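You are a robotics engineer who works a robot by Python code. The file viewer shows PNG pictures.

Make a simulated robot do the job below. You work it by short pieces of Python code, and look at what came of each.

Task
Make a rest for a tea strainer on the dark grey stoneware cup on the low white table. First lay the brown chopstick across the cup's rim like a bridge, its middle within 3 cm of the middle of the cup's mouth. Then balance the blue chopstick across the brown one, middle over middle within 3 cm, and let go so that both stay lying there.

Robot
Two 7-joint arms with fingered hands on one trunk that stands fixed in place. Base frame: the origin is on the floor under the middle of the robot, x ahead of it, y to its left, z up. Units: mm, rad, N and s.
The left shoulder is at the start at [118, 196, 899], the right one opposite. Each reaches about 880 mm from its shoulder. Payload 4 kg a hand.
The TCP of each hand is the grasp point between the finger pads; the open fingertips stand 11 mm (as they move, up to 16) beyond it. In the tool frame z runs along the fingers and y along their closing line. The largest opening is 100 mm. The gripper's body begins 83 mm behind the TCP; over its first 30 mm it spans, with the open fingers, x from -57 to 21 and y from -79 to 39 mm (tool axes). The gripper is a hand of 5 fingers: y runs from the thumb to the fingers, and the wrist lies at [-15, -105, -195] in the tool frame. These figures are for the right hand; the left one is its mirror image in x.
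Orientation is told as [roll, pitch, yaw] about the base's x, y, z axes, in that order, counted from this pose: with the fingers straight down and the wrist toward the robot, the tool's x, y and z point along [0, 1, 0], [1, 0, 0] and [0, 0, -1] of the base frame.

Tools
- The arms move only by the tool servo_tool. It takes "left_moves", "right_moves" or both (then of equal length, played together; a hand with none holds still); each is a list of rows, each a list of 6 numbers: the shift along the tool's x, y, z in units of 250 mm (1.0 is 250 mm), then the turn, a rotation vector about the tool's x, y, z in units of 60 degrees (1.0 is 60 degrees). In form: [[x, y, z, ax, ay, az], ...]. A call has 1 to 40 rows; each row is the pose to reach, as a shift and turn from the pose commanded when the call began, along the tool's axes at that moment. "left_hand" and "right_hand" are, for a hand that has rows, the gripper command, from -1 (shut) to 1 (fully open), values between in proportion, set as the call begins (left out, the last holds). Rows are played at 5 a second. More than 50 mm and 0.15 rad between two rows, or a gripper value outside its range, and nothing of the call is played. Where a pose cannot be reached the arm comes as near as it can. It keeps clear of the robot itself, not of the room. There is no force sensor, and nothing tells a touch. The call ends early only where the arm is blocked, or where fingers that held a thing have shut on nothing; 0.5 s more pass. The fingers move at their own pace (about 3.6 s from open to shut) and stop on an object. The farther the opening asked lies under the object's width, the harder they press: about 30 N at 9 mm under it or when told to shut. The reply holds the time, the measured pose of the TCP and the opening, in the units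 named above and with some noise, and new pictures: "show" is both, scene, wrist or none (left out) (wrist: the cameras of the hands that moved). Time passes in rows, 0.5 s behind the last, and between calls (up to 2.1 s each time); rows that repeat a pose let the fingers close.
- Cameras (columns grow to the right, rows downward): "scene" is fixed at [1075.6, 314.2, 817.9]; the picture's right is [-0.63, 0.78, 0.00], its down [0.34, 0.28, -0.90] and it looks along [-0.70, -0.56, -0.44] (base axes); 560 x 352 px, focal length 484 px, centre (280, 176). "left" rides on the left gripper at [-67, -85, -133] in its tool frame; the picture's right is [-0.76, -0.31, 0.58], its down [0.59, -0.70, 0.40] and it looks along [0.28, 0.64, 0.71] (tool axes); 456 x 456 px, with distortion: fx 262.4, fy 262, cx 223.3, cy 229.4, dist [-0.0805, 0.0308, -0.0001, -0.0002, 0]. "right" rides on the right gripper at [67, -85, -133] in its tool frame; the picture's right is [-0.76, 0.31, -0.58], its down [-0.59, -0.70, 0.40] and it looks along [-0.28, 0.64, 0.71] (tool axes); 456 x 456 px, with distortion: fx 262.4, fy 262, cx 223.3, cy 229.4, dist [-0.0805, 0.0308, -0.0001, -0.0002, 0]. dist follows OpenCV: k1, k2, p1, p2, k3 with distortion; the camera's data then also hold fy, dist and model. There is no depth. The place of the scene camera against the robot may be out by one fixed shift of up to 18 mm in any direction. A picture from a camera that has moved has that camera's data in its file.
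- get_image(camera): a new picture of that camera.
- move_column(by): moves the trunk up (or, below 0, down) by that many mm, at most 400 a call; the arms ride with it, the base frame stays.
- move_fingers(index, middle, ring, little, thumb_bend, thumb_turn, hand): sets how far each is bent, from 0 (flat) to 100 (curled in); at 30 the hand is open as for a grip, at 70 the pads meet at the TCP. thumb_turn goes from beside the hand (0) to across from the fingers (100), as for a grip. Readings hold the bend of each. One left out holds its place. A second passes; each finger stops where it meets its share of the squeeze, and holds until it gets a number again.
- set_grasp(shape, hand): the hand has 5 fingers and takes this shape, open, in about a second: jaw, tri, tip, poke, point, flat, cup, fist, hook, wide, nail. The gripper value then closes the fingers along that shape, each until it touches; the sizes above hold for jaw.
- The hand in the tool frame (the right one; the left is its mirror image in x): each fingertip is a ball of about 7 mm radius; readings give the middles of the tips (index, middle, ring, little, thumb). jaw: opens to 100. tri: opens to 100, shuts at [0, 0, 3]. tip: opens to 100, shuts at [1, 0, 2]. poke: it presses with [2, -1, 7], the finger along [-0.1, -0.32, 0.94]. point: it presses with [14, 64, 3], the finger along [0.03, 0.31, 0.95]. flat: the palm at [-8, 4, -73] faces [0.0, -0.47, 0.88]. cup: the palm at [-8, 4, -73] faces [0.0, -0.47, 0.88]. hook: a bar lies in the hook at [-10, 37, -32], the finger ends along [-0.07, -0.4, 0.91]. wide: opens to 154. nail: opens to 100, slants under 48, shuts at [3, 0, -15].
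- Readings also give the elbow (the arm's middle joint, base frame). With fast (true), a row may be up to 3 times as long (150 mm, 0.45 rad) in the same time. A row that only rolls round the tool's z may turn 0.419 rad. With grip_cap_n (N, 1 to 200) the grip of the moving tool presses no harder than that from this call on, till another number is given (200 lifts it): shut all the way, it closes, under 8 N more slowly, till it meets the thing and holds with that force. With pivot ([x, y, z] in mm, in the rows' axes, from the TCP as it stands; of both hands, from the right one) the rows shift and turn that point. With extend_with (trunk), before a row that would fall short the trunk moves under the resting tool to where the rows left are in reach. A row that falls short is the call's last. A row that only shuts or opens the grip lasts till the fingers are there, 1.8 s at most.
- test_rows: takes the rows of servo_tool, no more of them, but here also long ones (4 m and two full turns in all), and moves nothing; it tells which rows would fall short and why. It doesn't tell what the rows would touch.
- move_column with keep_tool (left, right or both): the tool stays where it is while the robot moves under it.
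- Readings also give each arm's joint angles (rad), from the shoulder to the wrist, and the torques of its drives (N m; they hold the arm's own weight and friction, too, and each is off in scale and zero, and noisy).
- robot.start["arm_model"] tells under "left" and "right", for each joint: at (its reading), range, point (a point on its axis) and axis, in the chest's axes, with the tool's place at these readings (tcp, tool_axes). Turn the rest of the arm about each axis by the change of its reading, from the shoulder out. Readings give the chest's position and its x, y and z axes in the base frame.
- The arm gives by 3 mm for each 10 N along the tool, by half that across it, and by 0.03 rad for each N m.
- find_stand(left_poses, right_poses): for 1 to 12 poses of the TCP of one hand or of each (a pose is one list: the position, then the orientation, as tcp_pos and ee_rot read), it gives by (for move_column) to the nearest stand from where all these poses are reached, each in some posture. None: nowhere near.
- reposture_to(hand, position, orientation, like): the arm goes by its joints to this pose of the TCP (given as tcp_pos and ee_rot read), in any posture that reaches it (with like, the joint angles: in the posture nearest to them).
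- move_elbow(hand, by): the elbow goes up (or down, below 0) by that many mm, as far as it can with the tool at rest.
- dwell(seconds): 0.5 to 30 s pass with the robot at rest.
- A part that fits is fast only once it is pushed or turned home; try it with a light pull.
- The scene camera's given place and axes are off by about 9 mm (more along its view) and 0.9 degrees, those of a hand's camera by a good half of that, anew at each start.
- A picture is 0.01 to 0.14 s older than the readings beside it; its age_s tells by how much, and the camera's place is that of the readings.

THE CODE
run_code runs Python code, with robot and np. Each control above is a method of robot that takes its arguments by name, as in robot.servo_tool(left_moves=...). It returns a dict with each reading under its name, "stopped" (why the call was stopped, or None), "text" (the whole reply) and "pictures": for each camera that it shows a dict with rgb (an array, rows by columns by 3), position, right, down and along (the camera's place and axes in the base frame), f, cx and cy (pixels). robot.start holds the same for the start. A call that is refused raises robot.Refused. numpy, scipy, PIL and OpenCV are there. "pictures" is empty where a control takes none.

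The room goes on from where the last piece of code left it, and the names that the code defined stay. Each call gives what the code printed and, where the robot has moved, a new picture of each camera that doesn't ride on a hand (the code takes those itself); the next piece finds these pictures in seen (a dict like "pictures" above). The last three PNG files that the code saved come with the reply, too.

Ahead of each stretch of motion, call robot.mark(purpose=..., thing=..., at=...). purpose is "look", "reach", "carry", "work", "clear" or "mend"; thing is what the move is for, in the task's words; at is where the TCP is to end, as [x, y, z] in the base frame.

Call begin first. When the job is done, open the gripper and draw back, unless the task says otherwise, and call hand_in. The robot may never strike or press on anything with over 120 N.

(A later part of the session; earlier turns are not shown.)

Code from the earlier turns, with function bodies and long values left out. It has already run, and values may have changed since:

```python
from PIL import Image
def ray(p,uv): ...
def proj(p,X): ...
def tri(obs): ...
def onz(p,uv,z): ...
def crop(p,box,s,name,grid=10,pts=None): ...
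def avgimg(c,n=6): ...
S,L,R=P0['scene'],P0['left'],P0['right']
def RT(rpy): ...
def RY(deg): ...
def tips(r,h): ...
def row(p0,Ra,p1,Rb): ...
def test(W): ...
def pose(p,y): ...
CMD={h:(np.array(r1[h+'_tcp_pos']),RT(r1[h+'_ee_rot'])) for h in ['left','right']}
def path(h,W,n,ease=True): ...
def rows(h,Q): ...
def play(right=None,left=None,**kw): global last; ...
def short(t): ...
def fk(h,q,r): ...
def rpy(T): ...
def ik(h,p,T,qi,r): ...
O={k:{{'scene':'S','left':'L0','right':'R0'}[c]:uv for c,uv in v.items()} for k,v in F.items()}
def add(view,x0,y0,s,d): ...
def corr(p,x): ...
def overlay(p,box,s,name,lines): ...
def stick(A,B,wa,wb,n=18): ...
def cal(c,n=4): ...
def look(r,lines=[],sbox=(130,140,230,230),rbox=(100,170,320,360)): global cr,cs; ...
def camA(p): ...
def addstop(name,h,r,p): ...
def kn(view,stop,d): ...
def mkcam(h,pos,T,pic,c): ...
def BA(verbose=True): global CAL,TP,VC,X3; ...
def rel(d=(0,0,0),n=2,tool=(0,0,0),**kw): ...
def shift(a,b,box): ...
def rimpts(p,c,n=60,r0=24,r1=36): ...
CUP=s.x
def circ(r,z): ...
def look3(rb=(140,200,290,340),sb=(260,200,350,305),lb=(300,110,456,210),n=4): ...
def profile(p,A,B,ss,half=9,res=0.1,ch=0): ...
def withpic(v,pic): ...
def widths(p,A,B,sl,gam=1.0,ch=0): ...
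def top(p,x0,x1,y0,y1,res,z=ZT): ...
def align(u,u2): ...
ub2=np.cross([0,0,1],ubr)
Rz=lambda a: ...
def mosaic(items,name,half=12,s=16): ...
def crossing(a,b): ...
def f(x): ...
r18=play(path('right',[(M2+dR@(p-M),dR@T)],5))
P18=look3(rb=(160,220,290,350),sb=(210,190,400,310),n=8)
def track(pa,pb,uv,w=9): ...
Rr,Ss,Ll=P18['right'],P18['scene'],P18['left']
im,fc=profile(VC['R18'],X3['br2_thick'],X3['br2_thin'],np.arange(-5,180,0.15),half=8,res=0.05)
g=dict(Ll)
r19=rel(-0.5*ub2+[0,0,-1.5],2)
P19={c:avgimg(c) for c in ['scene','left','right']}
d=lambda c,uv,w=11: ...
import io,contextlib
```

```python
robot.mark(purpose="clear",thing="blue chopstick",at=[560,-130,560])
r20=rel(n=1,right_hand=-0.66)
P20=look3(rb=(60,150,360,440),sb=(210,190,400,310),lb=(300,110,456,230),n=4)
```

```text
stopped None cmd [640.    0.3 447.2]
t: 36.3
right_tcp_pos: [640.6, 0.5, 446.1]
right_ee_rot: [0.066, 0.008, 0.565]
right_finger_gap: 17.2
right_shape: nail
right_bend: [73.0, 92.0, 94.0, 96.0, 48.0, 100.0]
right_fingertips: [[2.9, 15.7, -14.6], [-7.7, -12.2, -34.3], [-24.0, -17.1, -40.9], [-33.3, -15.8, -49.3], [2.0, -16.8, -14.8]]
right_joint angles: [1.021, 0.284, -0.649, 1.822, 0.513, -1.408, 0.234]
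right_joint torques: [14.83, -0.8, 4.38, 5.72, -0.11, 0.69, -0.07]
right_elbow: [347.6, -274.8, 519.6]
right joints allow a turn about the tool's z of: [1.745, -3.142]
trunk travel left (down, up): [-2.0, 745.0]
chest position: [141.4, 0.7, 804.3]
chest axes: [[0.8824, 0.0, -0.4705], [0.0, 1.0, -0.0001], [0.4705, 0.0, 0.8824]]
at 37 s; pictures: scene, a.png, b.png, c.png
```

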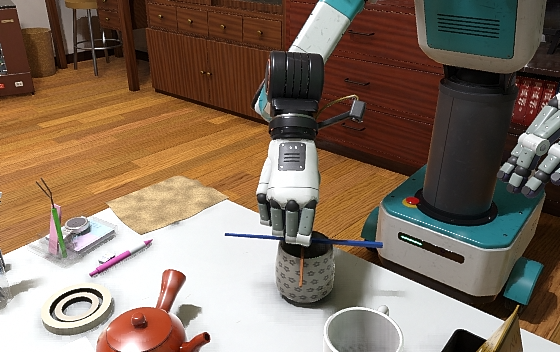

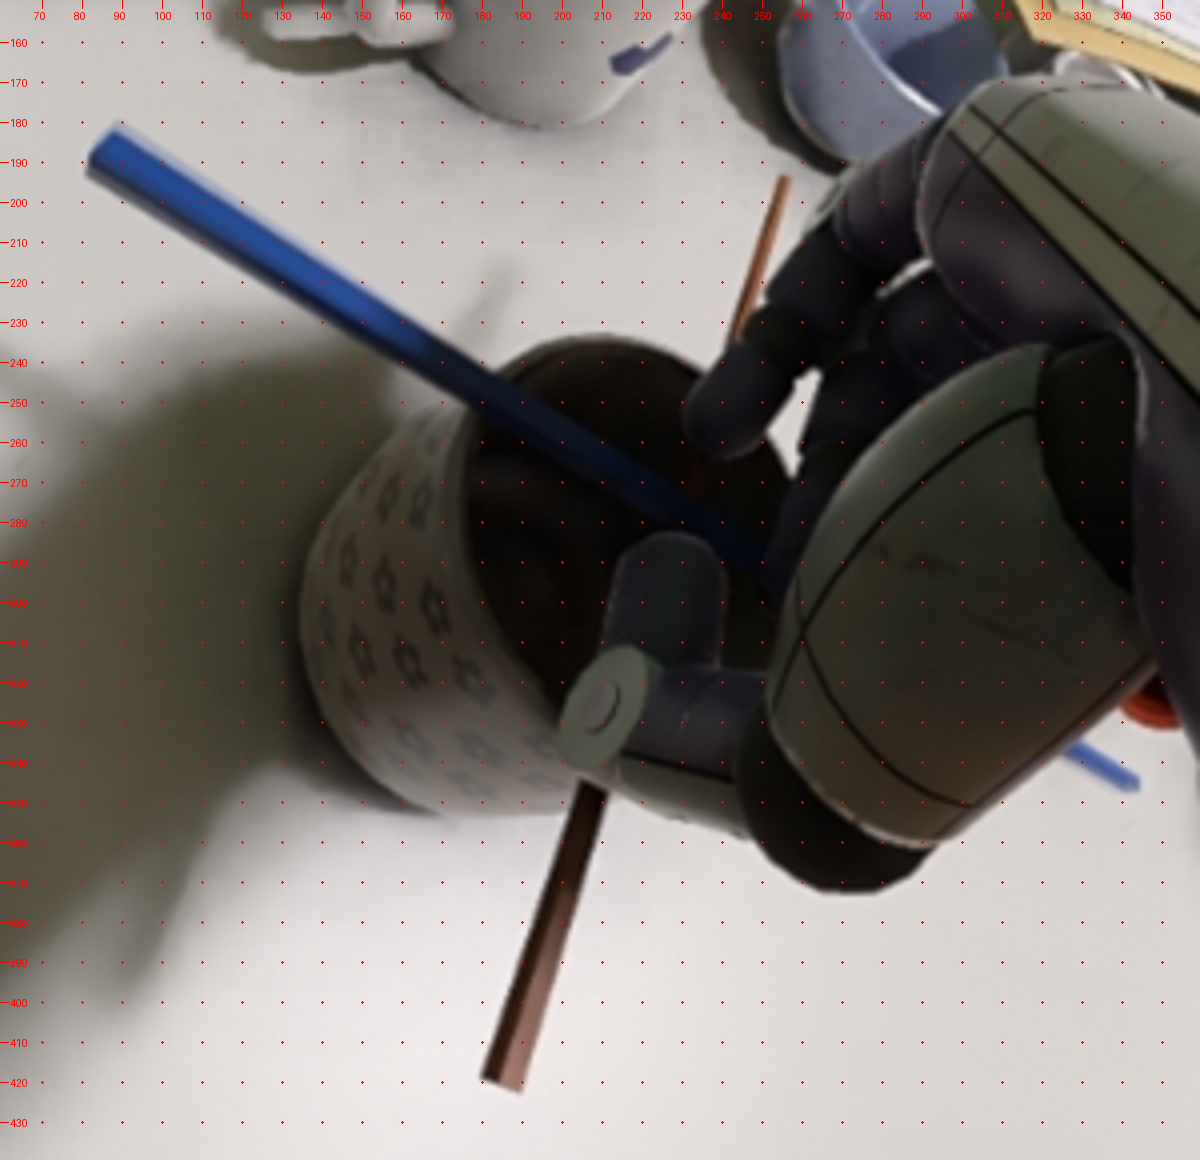

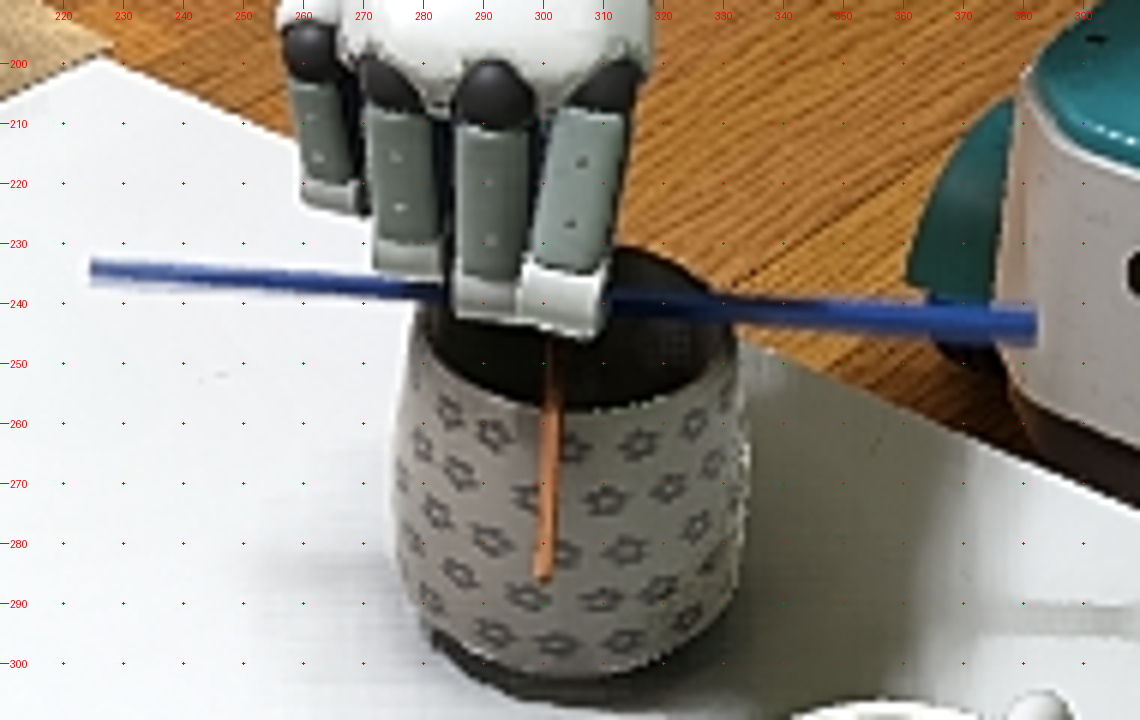

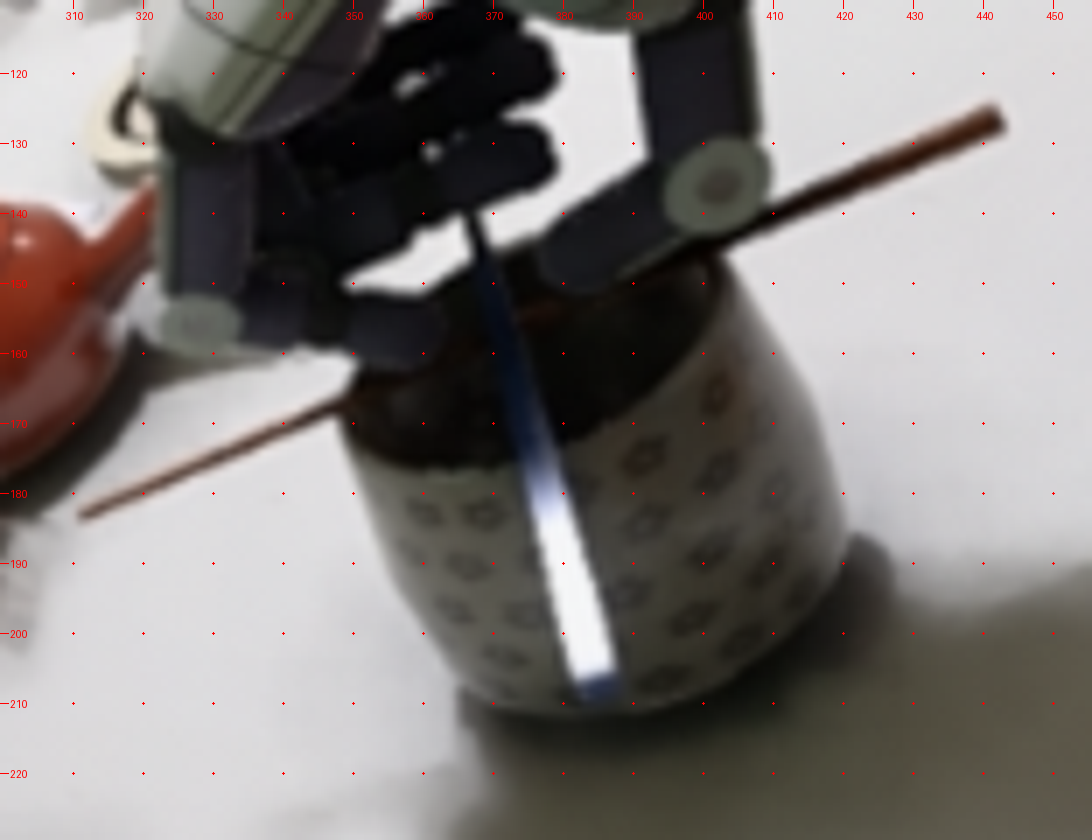

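```python
P21=look3(rb=(60,150,360,440),sb=(210,190,400,310),lb=(300,110,456,230),n=3)
```

```text
at 39 s; pictures: a.png, b.png, c.png
```

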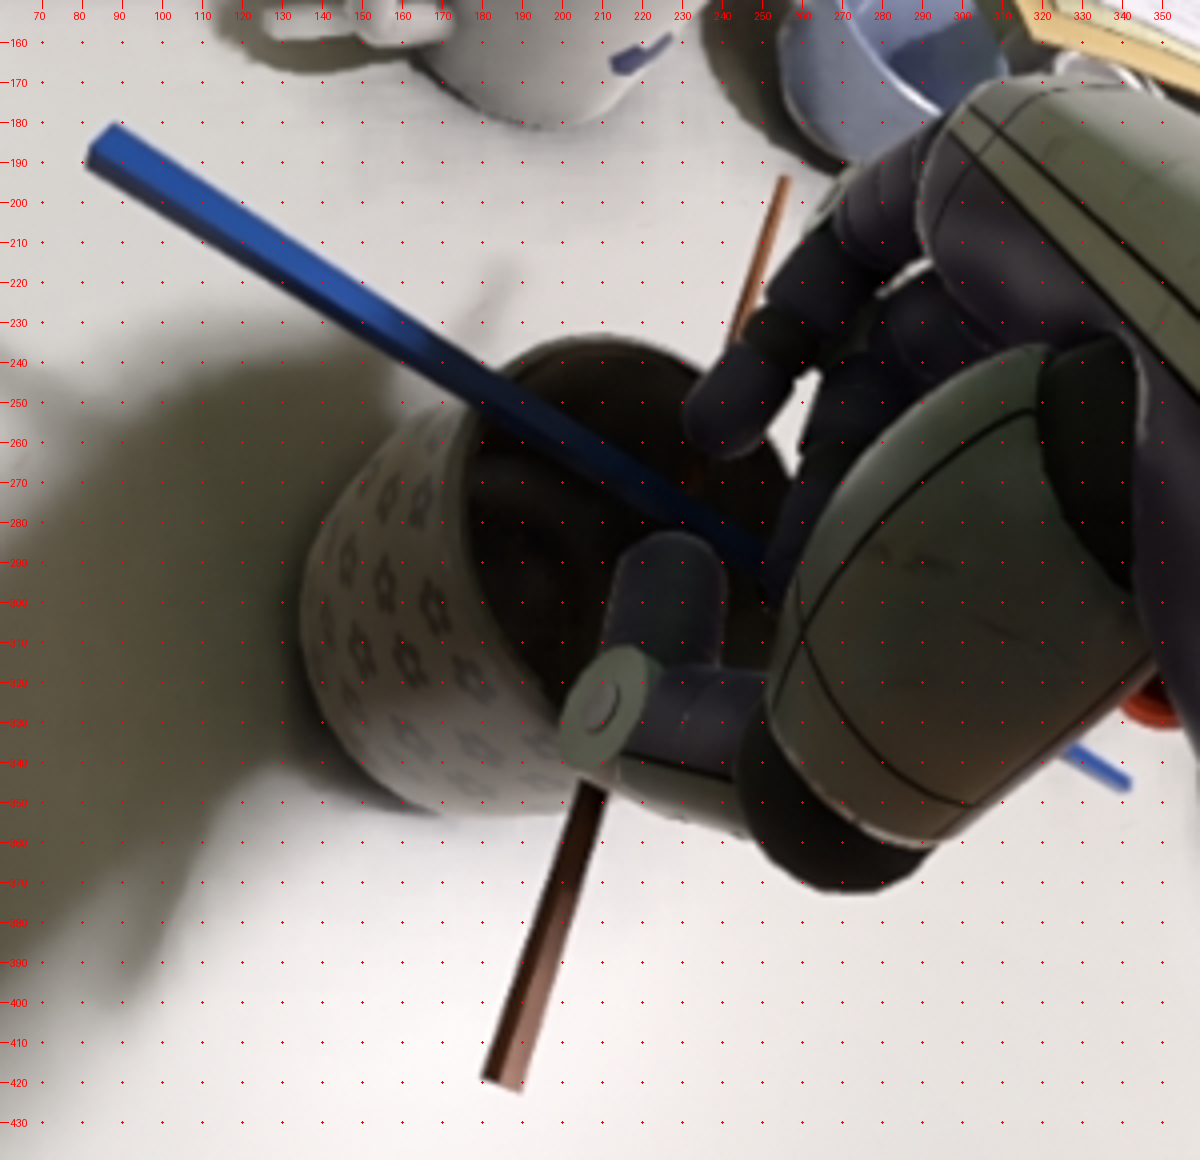

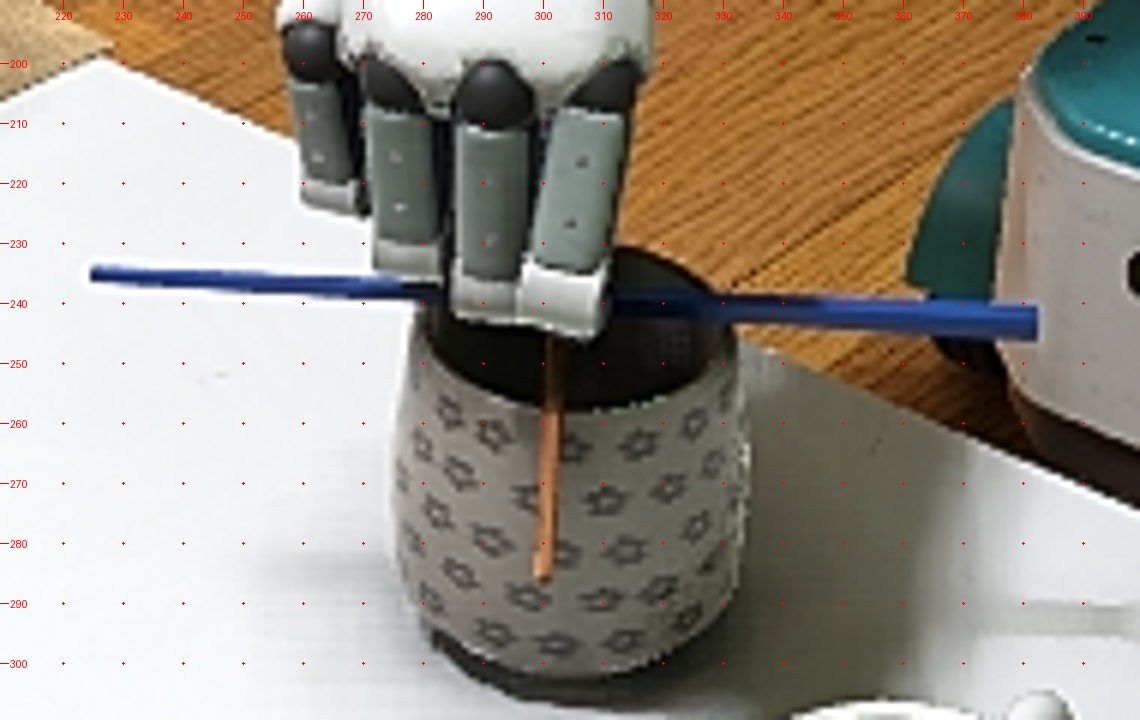

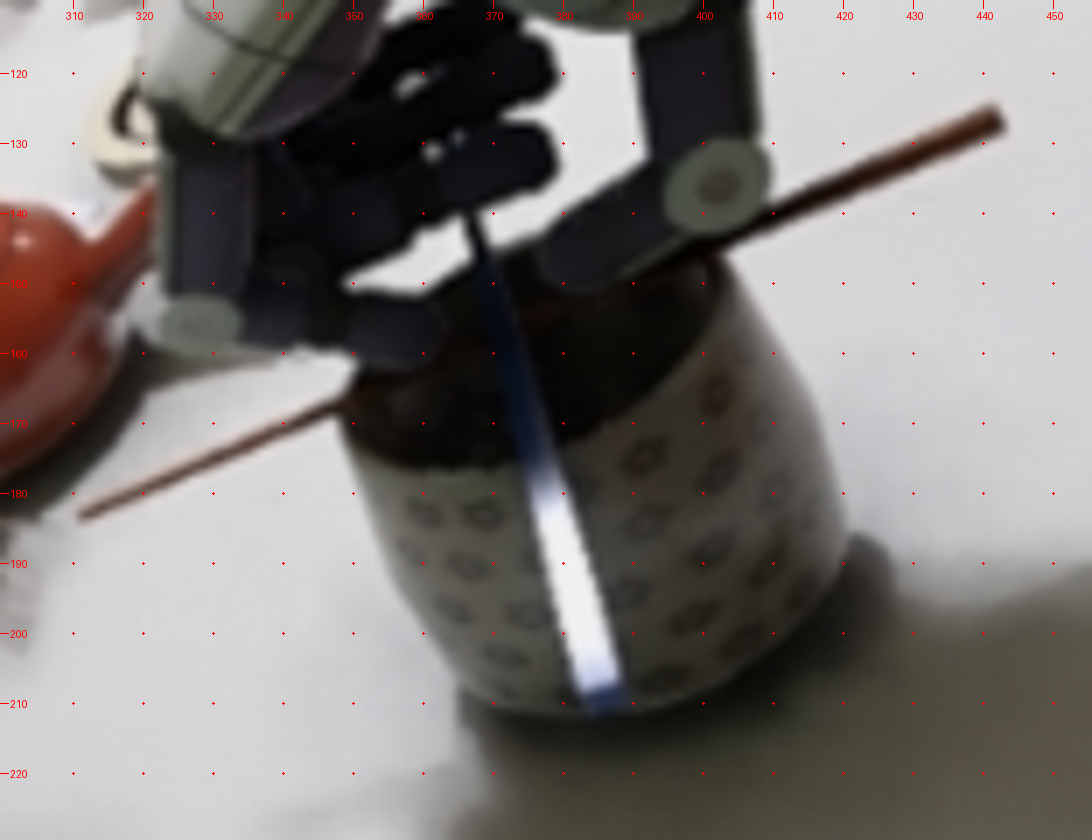

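```python
p,T=CMD['right']
Q1=[(p+[0,0,z],T) for z in (4,12,24,40)]
sv=CMD['right'];CMD['right']=Q1[-1];Q2=path('right',[([560,-170,540],RT([0,-0.1,0.3]))],9);CMD['right']=sv
s=short(robot.test_rows(right_moves=rows('right',Q1+Q2)));print(s)
if s.startswith('every'):
    robot.mark(purpose="clear",thing="blue chopstick",at=[560,-170,540])
    play(Q1);r22=play(Q2,right_hand=1)
```

```text
every row is in reach
stopped None cmd [640.    0.3 487.2]
t: 41.3
right_tcp_pos: [641.0, 0.7, 488.3]
right_ee_rot: [0.066, 0.008, 0.565]
right_finger_gap: 17.2
right_shape: nail
right_bend: [73.0, 91.0, 93.0, 96.0, 48.0, 100.0]
right_fingertips: [[2.9, 15.7, -14.6], [-7.4, -12.0, -31.8], [-24.3, -17.2, -40.2], [-33.4, -15.4, -48.8], [2.0, -16.8, -14.8]]
right_joint angles: [1.086, 0.284, -0.641, 1.871, 0.552, -1.501, 0.269]
right_joint torques: [15.6, -0.95, 4.55, 4.93, -0.05, 0.58, -0.03]
right_elbow: [365.9, -274.6, 533.4]
right joints allow a turn about the tool's z of: [1.571, -3.316]
trunk travel left (down, up): [-2.0, 745.0]
chest position: [141.3, 0.7, 804.6]
chest axes: [[0.8826, -0.0001, -0.4701], [0.0, 1.0, -0.0001], [0.4701, 0.0001, 0.8826]]
stopped None cmd [ 560. -170.  540.]
t: 43.5
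right_tcp_pos: [560.0, -169.7, 540.0]
right_ee_rot: [0.001, -0.098, 0.305]
right_finger_gap: 100.0
right_shape: nail
right_bend: [30.0, 91.0, 93.0, 96.0, 27.0, 98.0]
right_fingertips: [[-0.2, 54.2, -1.7], [-8.3, -11.8, -32.5], [-24.3, -17.2, -40.2], [-33.4, -15.4, -48.8], [-0.6, -58.4, 3.0]]
right_joint angles: [0.764, 0.674, -0.276, 2.396, 0.606, -1.576, 0.436]
right_joint torques: [10.35, 6.23, 4.79, 3.58, -0.3, 0.61, -0.09]
right_elbow: [259.8, -402.9, 542.1]
right joints allow a turn about the tool's z of: [0.698, -4.014]
trunk travel left (down, up): [-2.0, 745.0]
chest position: [141.3, 0.6, 804.6]
chest axes: [[0.8827, 0.0, -0.47], [0.0, 1.0, 0.0], [0.47, 0.0, 0.8827]]
at 43 s; pictures: scene
```

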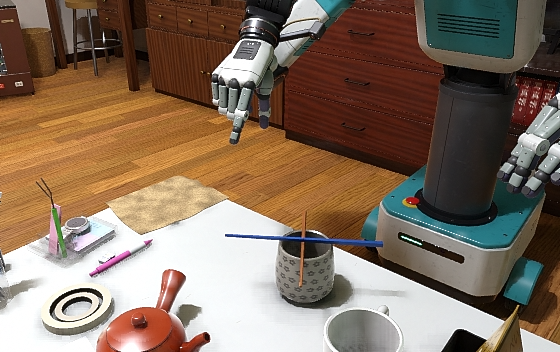

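```python
Ls_=[robot.get_image(camera='scene')['pictures']['scene'] for i in range(8)]
print([track(Ls_[0],l,(226,235),11).round(2).tolist() for l in Ls_])
PF={c:avgimg(c,4) for c in ['scene','left','right']}
crop(PF['scene'],(210,190,400,310),7,'a.png');crop(PF['left'],(300,105,456,225),8,'b.png')
df=np.abs(PF['scene']['rgb'].astype(float)-S['rgb']).clip(0,127)*2
Image.fromarray(df.astype(np.uint8)).resize((1120,704)).save('c.png')
```

```text
[[226.0, 235.0], [226.0, 235.0], [226.0, 235.0], [226.0, 235.0], [226.0, 235.0], [226.0, 235.0], [226.0, 235.0], [226.0, 235.0]]
at 43 s; pictures: a.png, b.png, c.png
```

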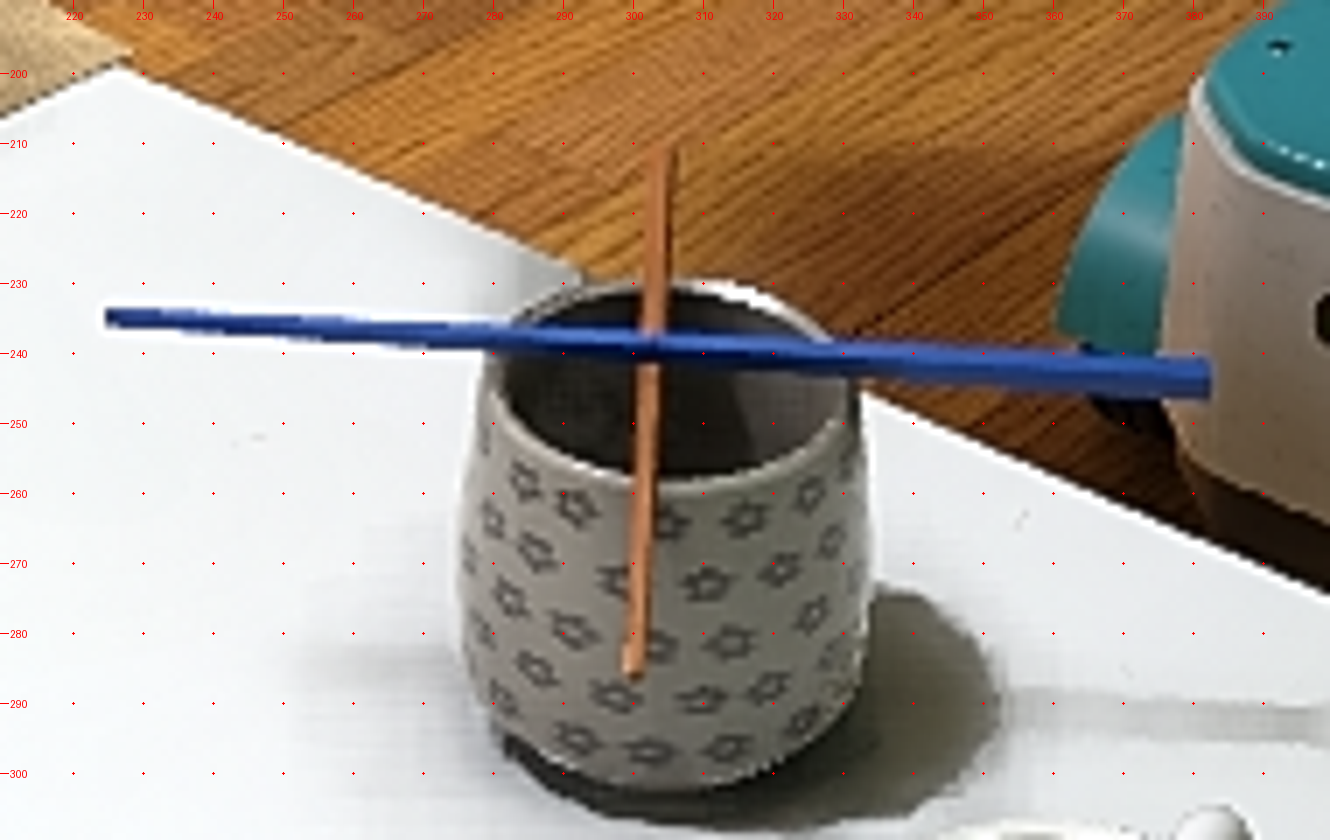

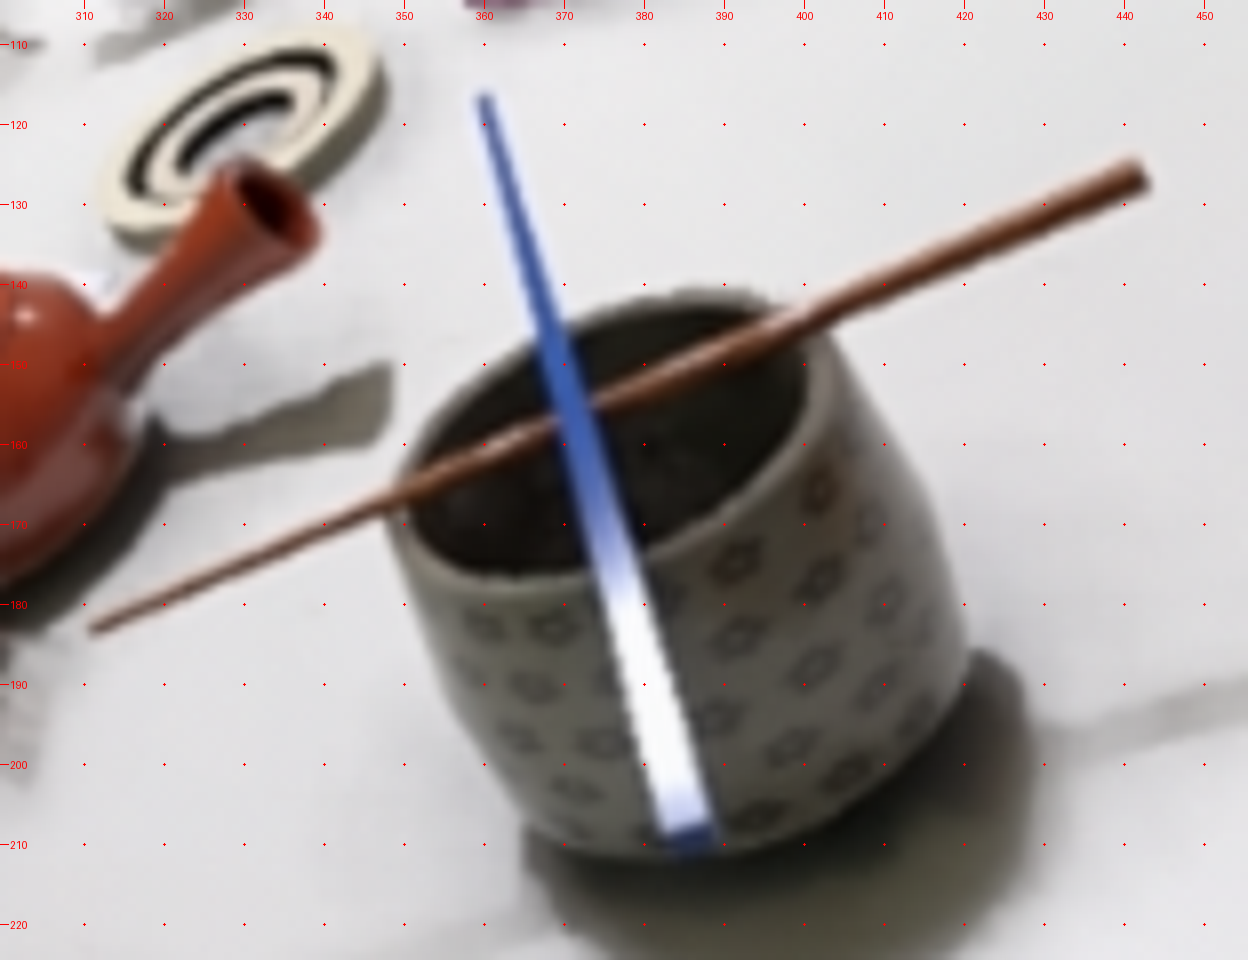

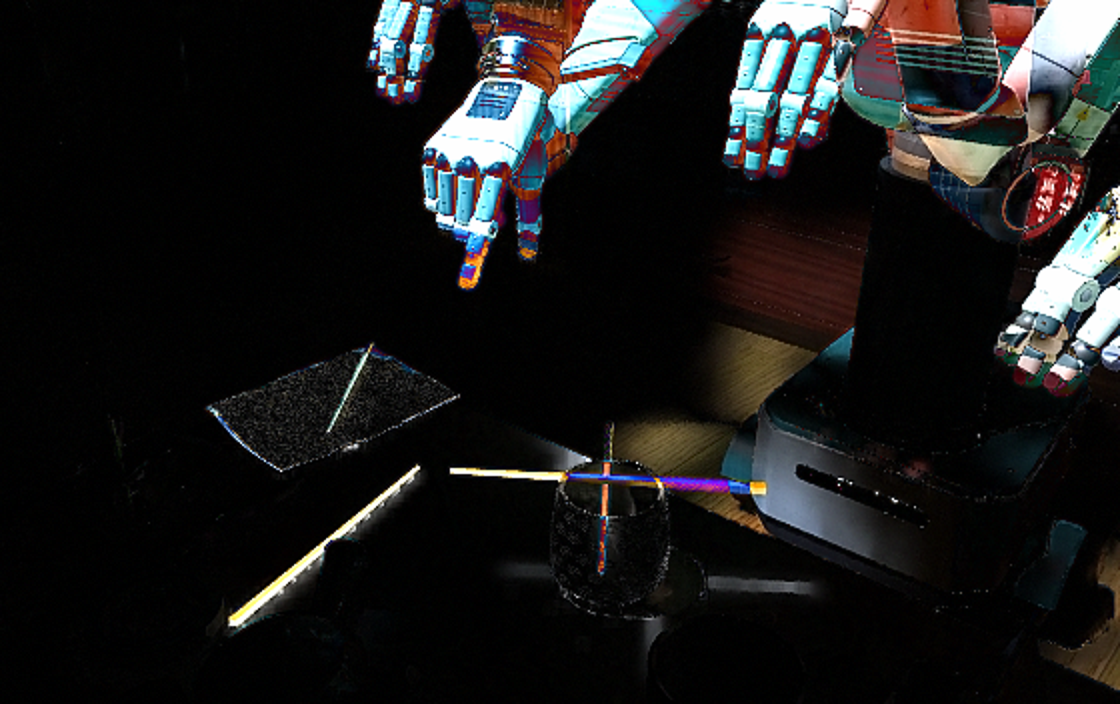

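```python
t2=lambda s,l:tri([(VC['S'],s),(VC['L2'],l)])[0]
a,b=t2((382.4,243.6),(385.8,209.5)),t2((224.6,234.8),(360,116.3))
c,d=t2((304.2,210.8),(442.6,126.2)),t2((299.9,286.1),(310.6,183.4))
crossing(a,b);print(a,b,'brown-cup',np.linalg.norm(((c+d)/2-CUP[:3])[:2]),'blue-brown',np.linalg.norm(((a+b)/2-(c+d)/2)[:2]))
```

```text
blue L 210.5 s 104.7 tilt 0.13 brown L 170.8 t 80.6 dz 4.88 angle 91.1
[585.0624714   86.1764432  453.68333176] [701.48591777 -89.22848246 454.15051845] brown-cup 7.520207584572625 blue-brown 4.84510324694881
at 43 s; pictures: none, as the robot has not moved
```

Request:
hand_in()

```text
Handed in.
```

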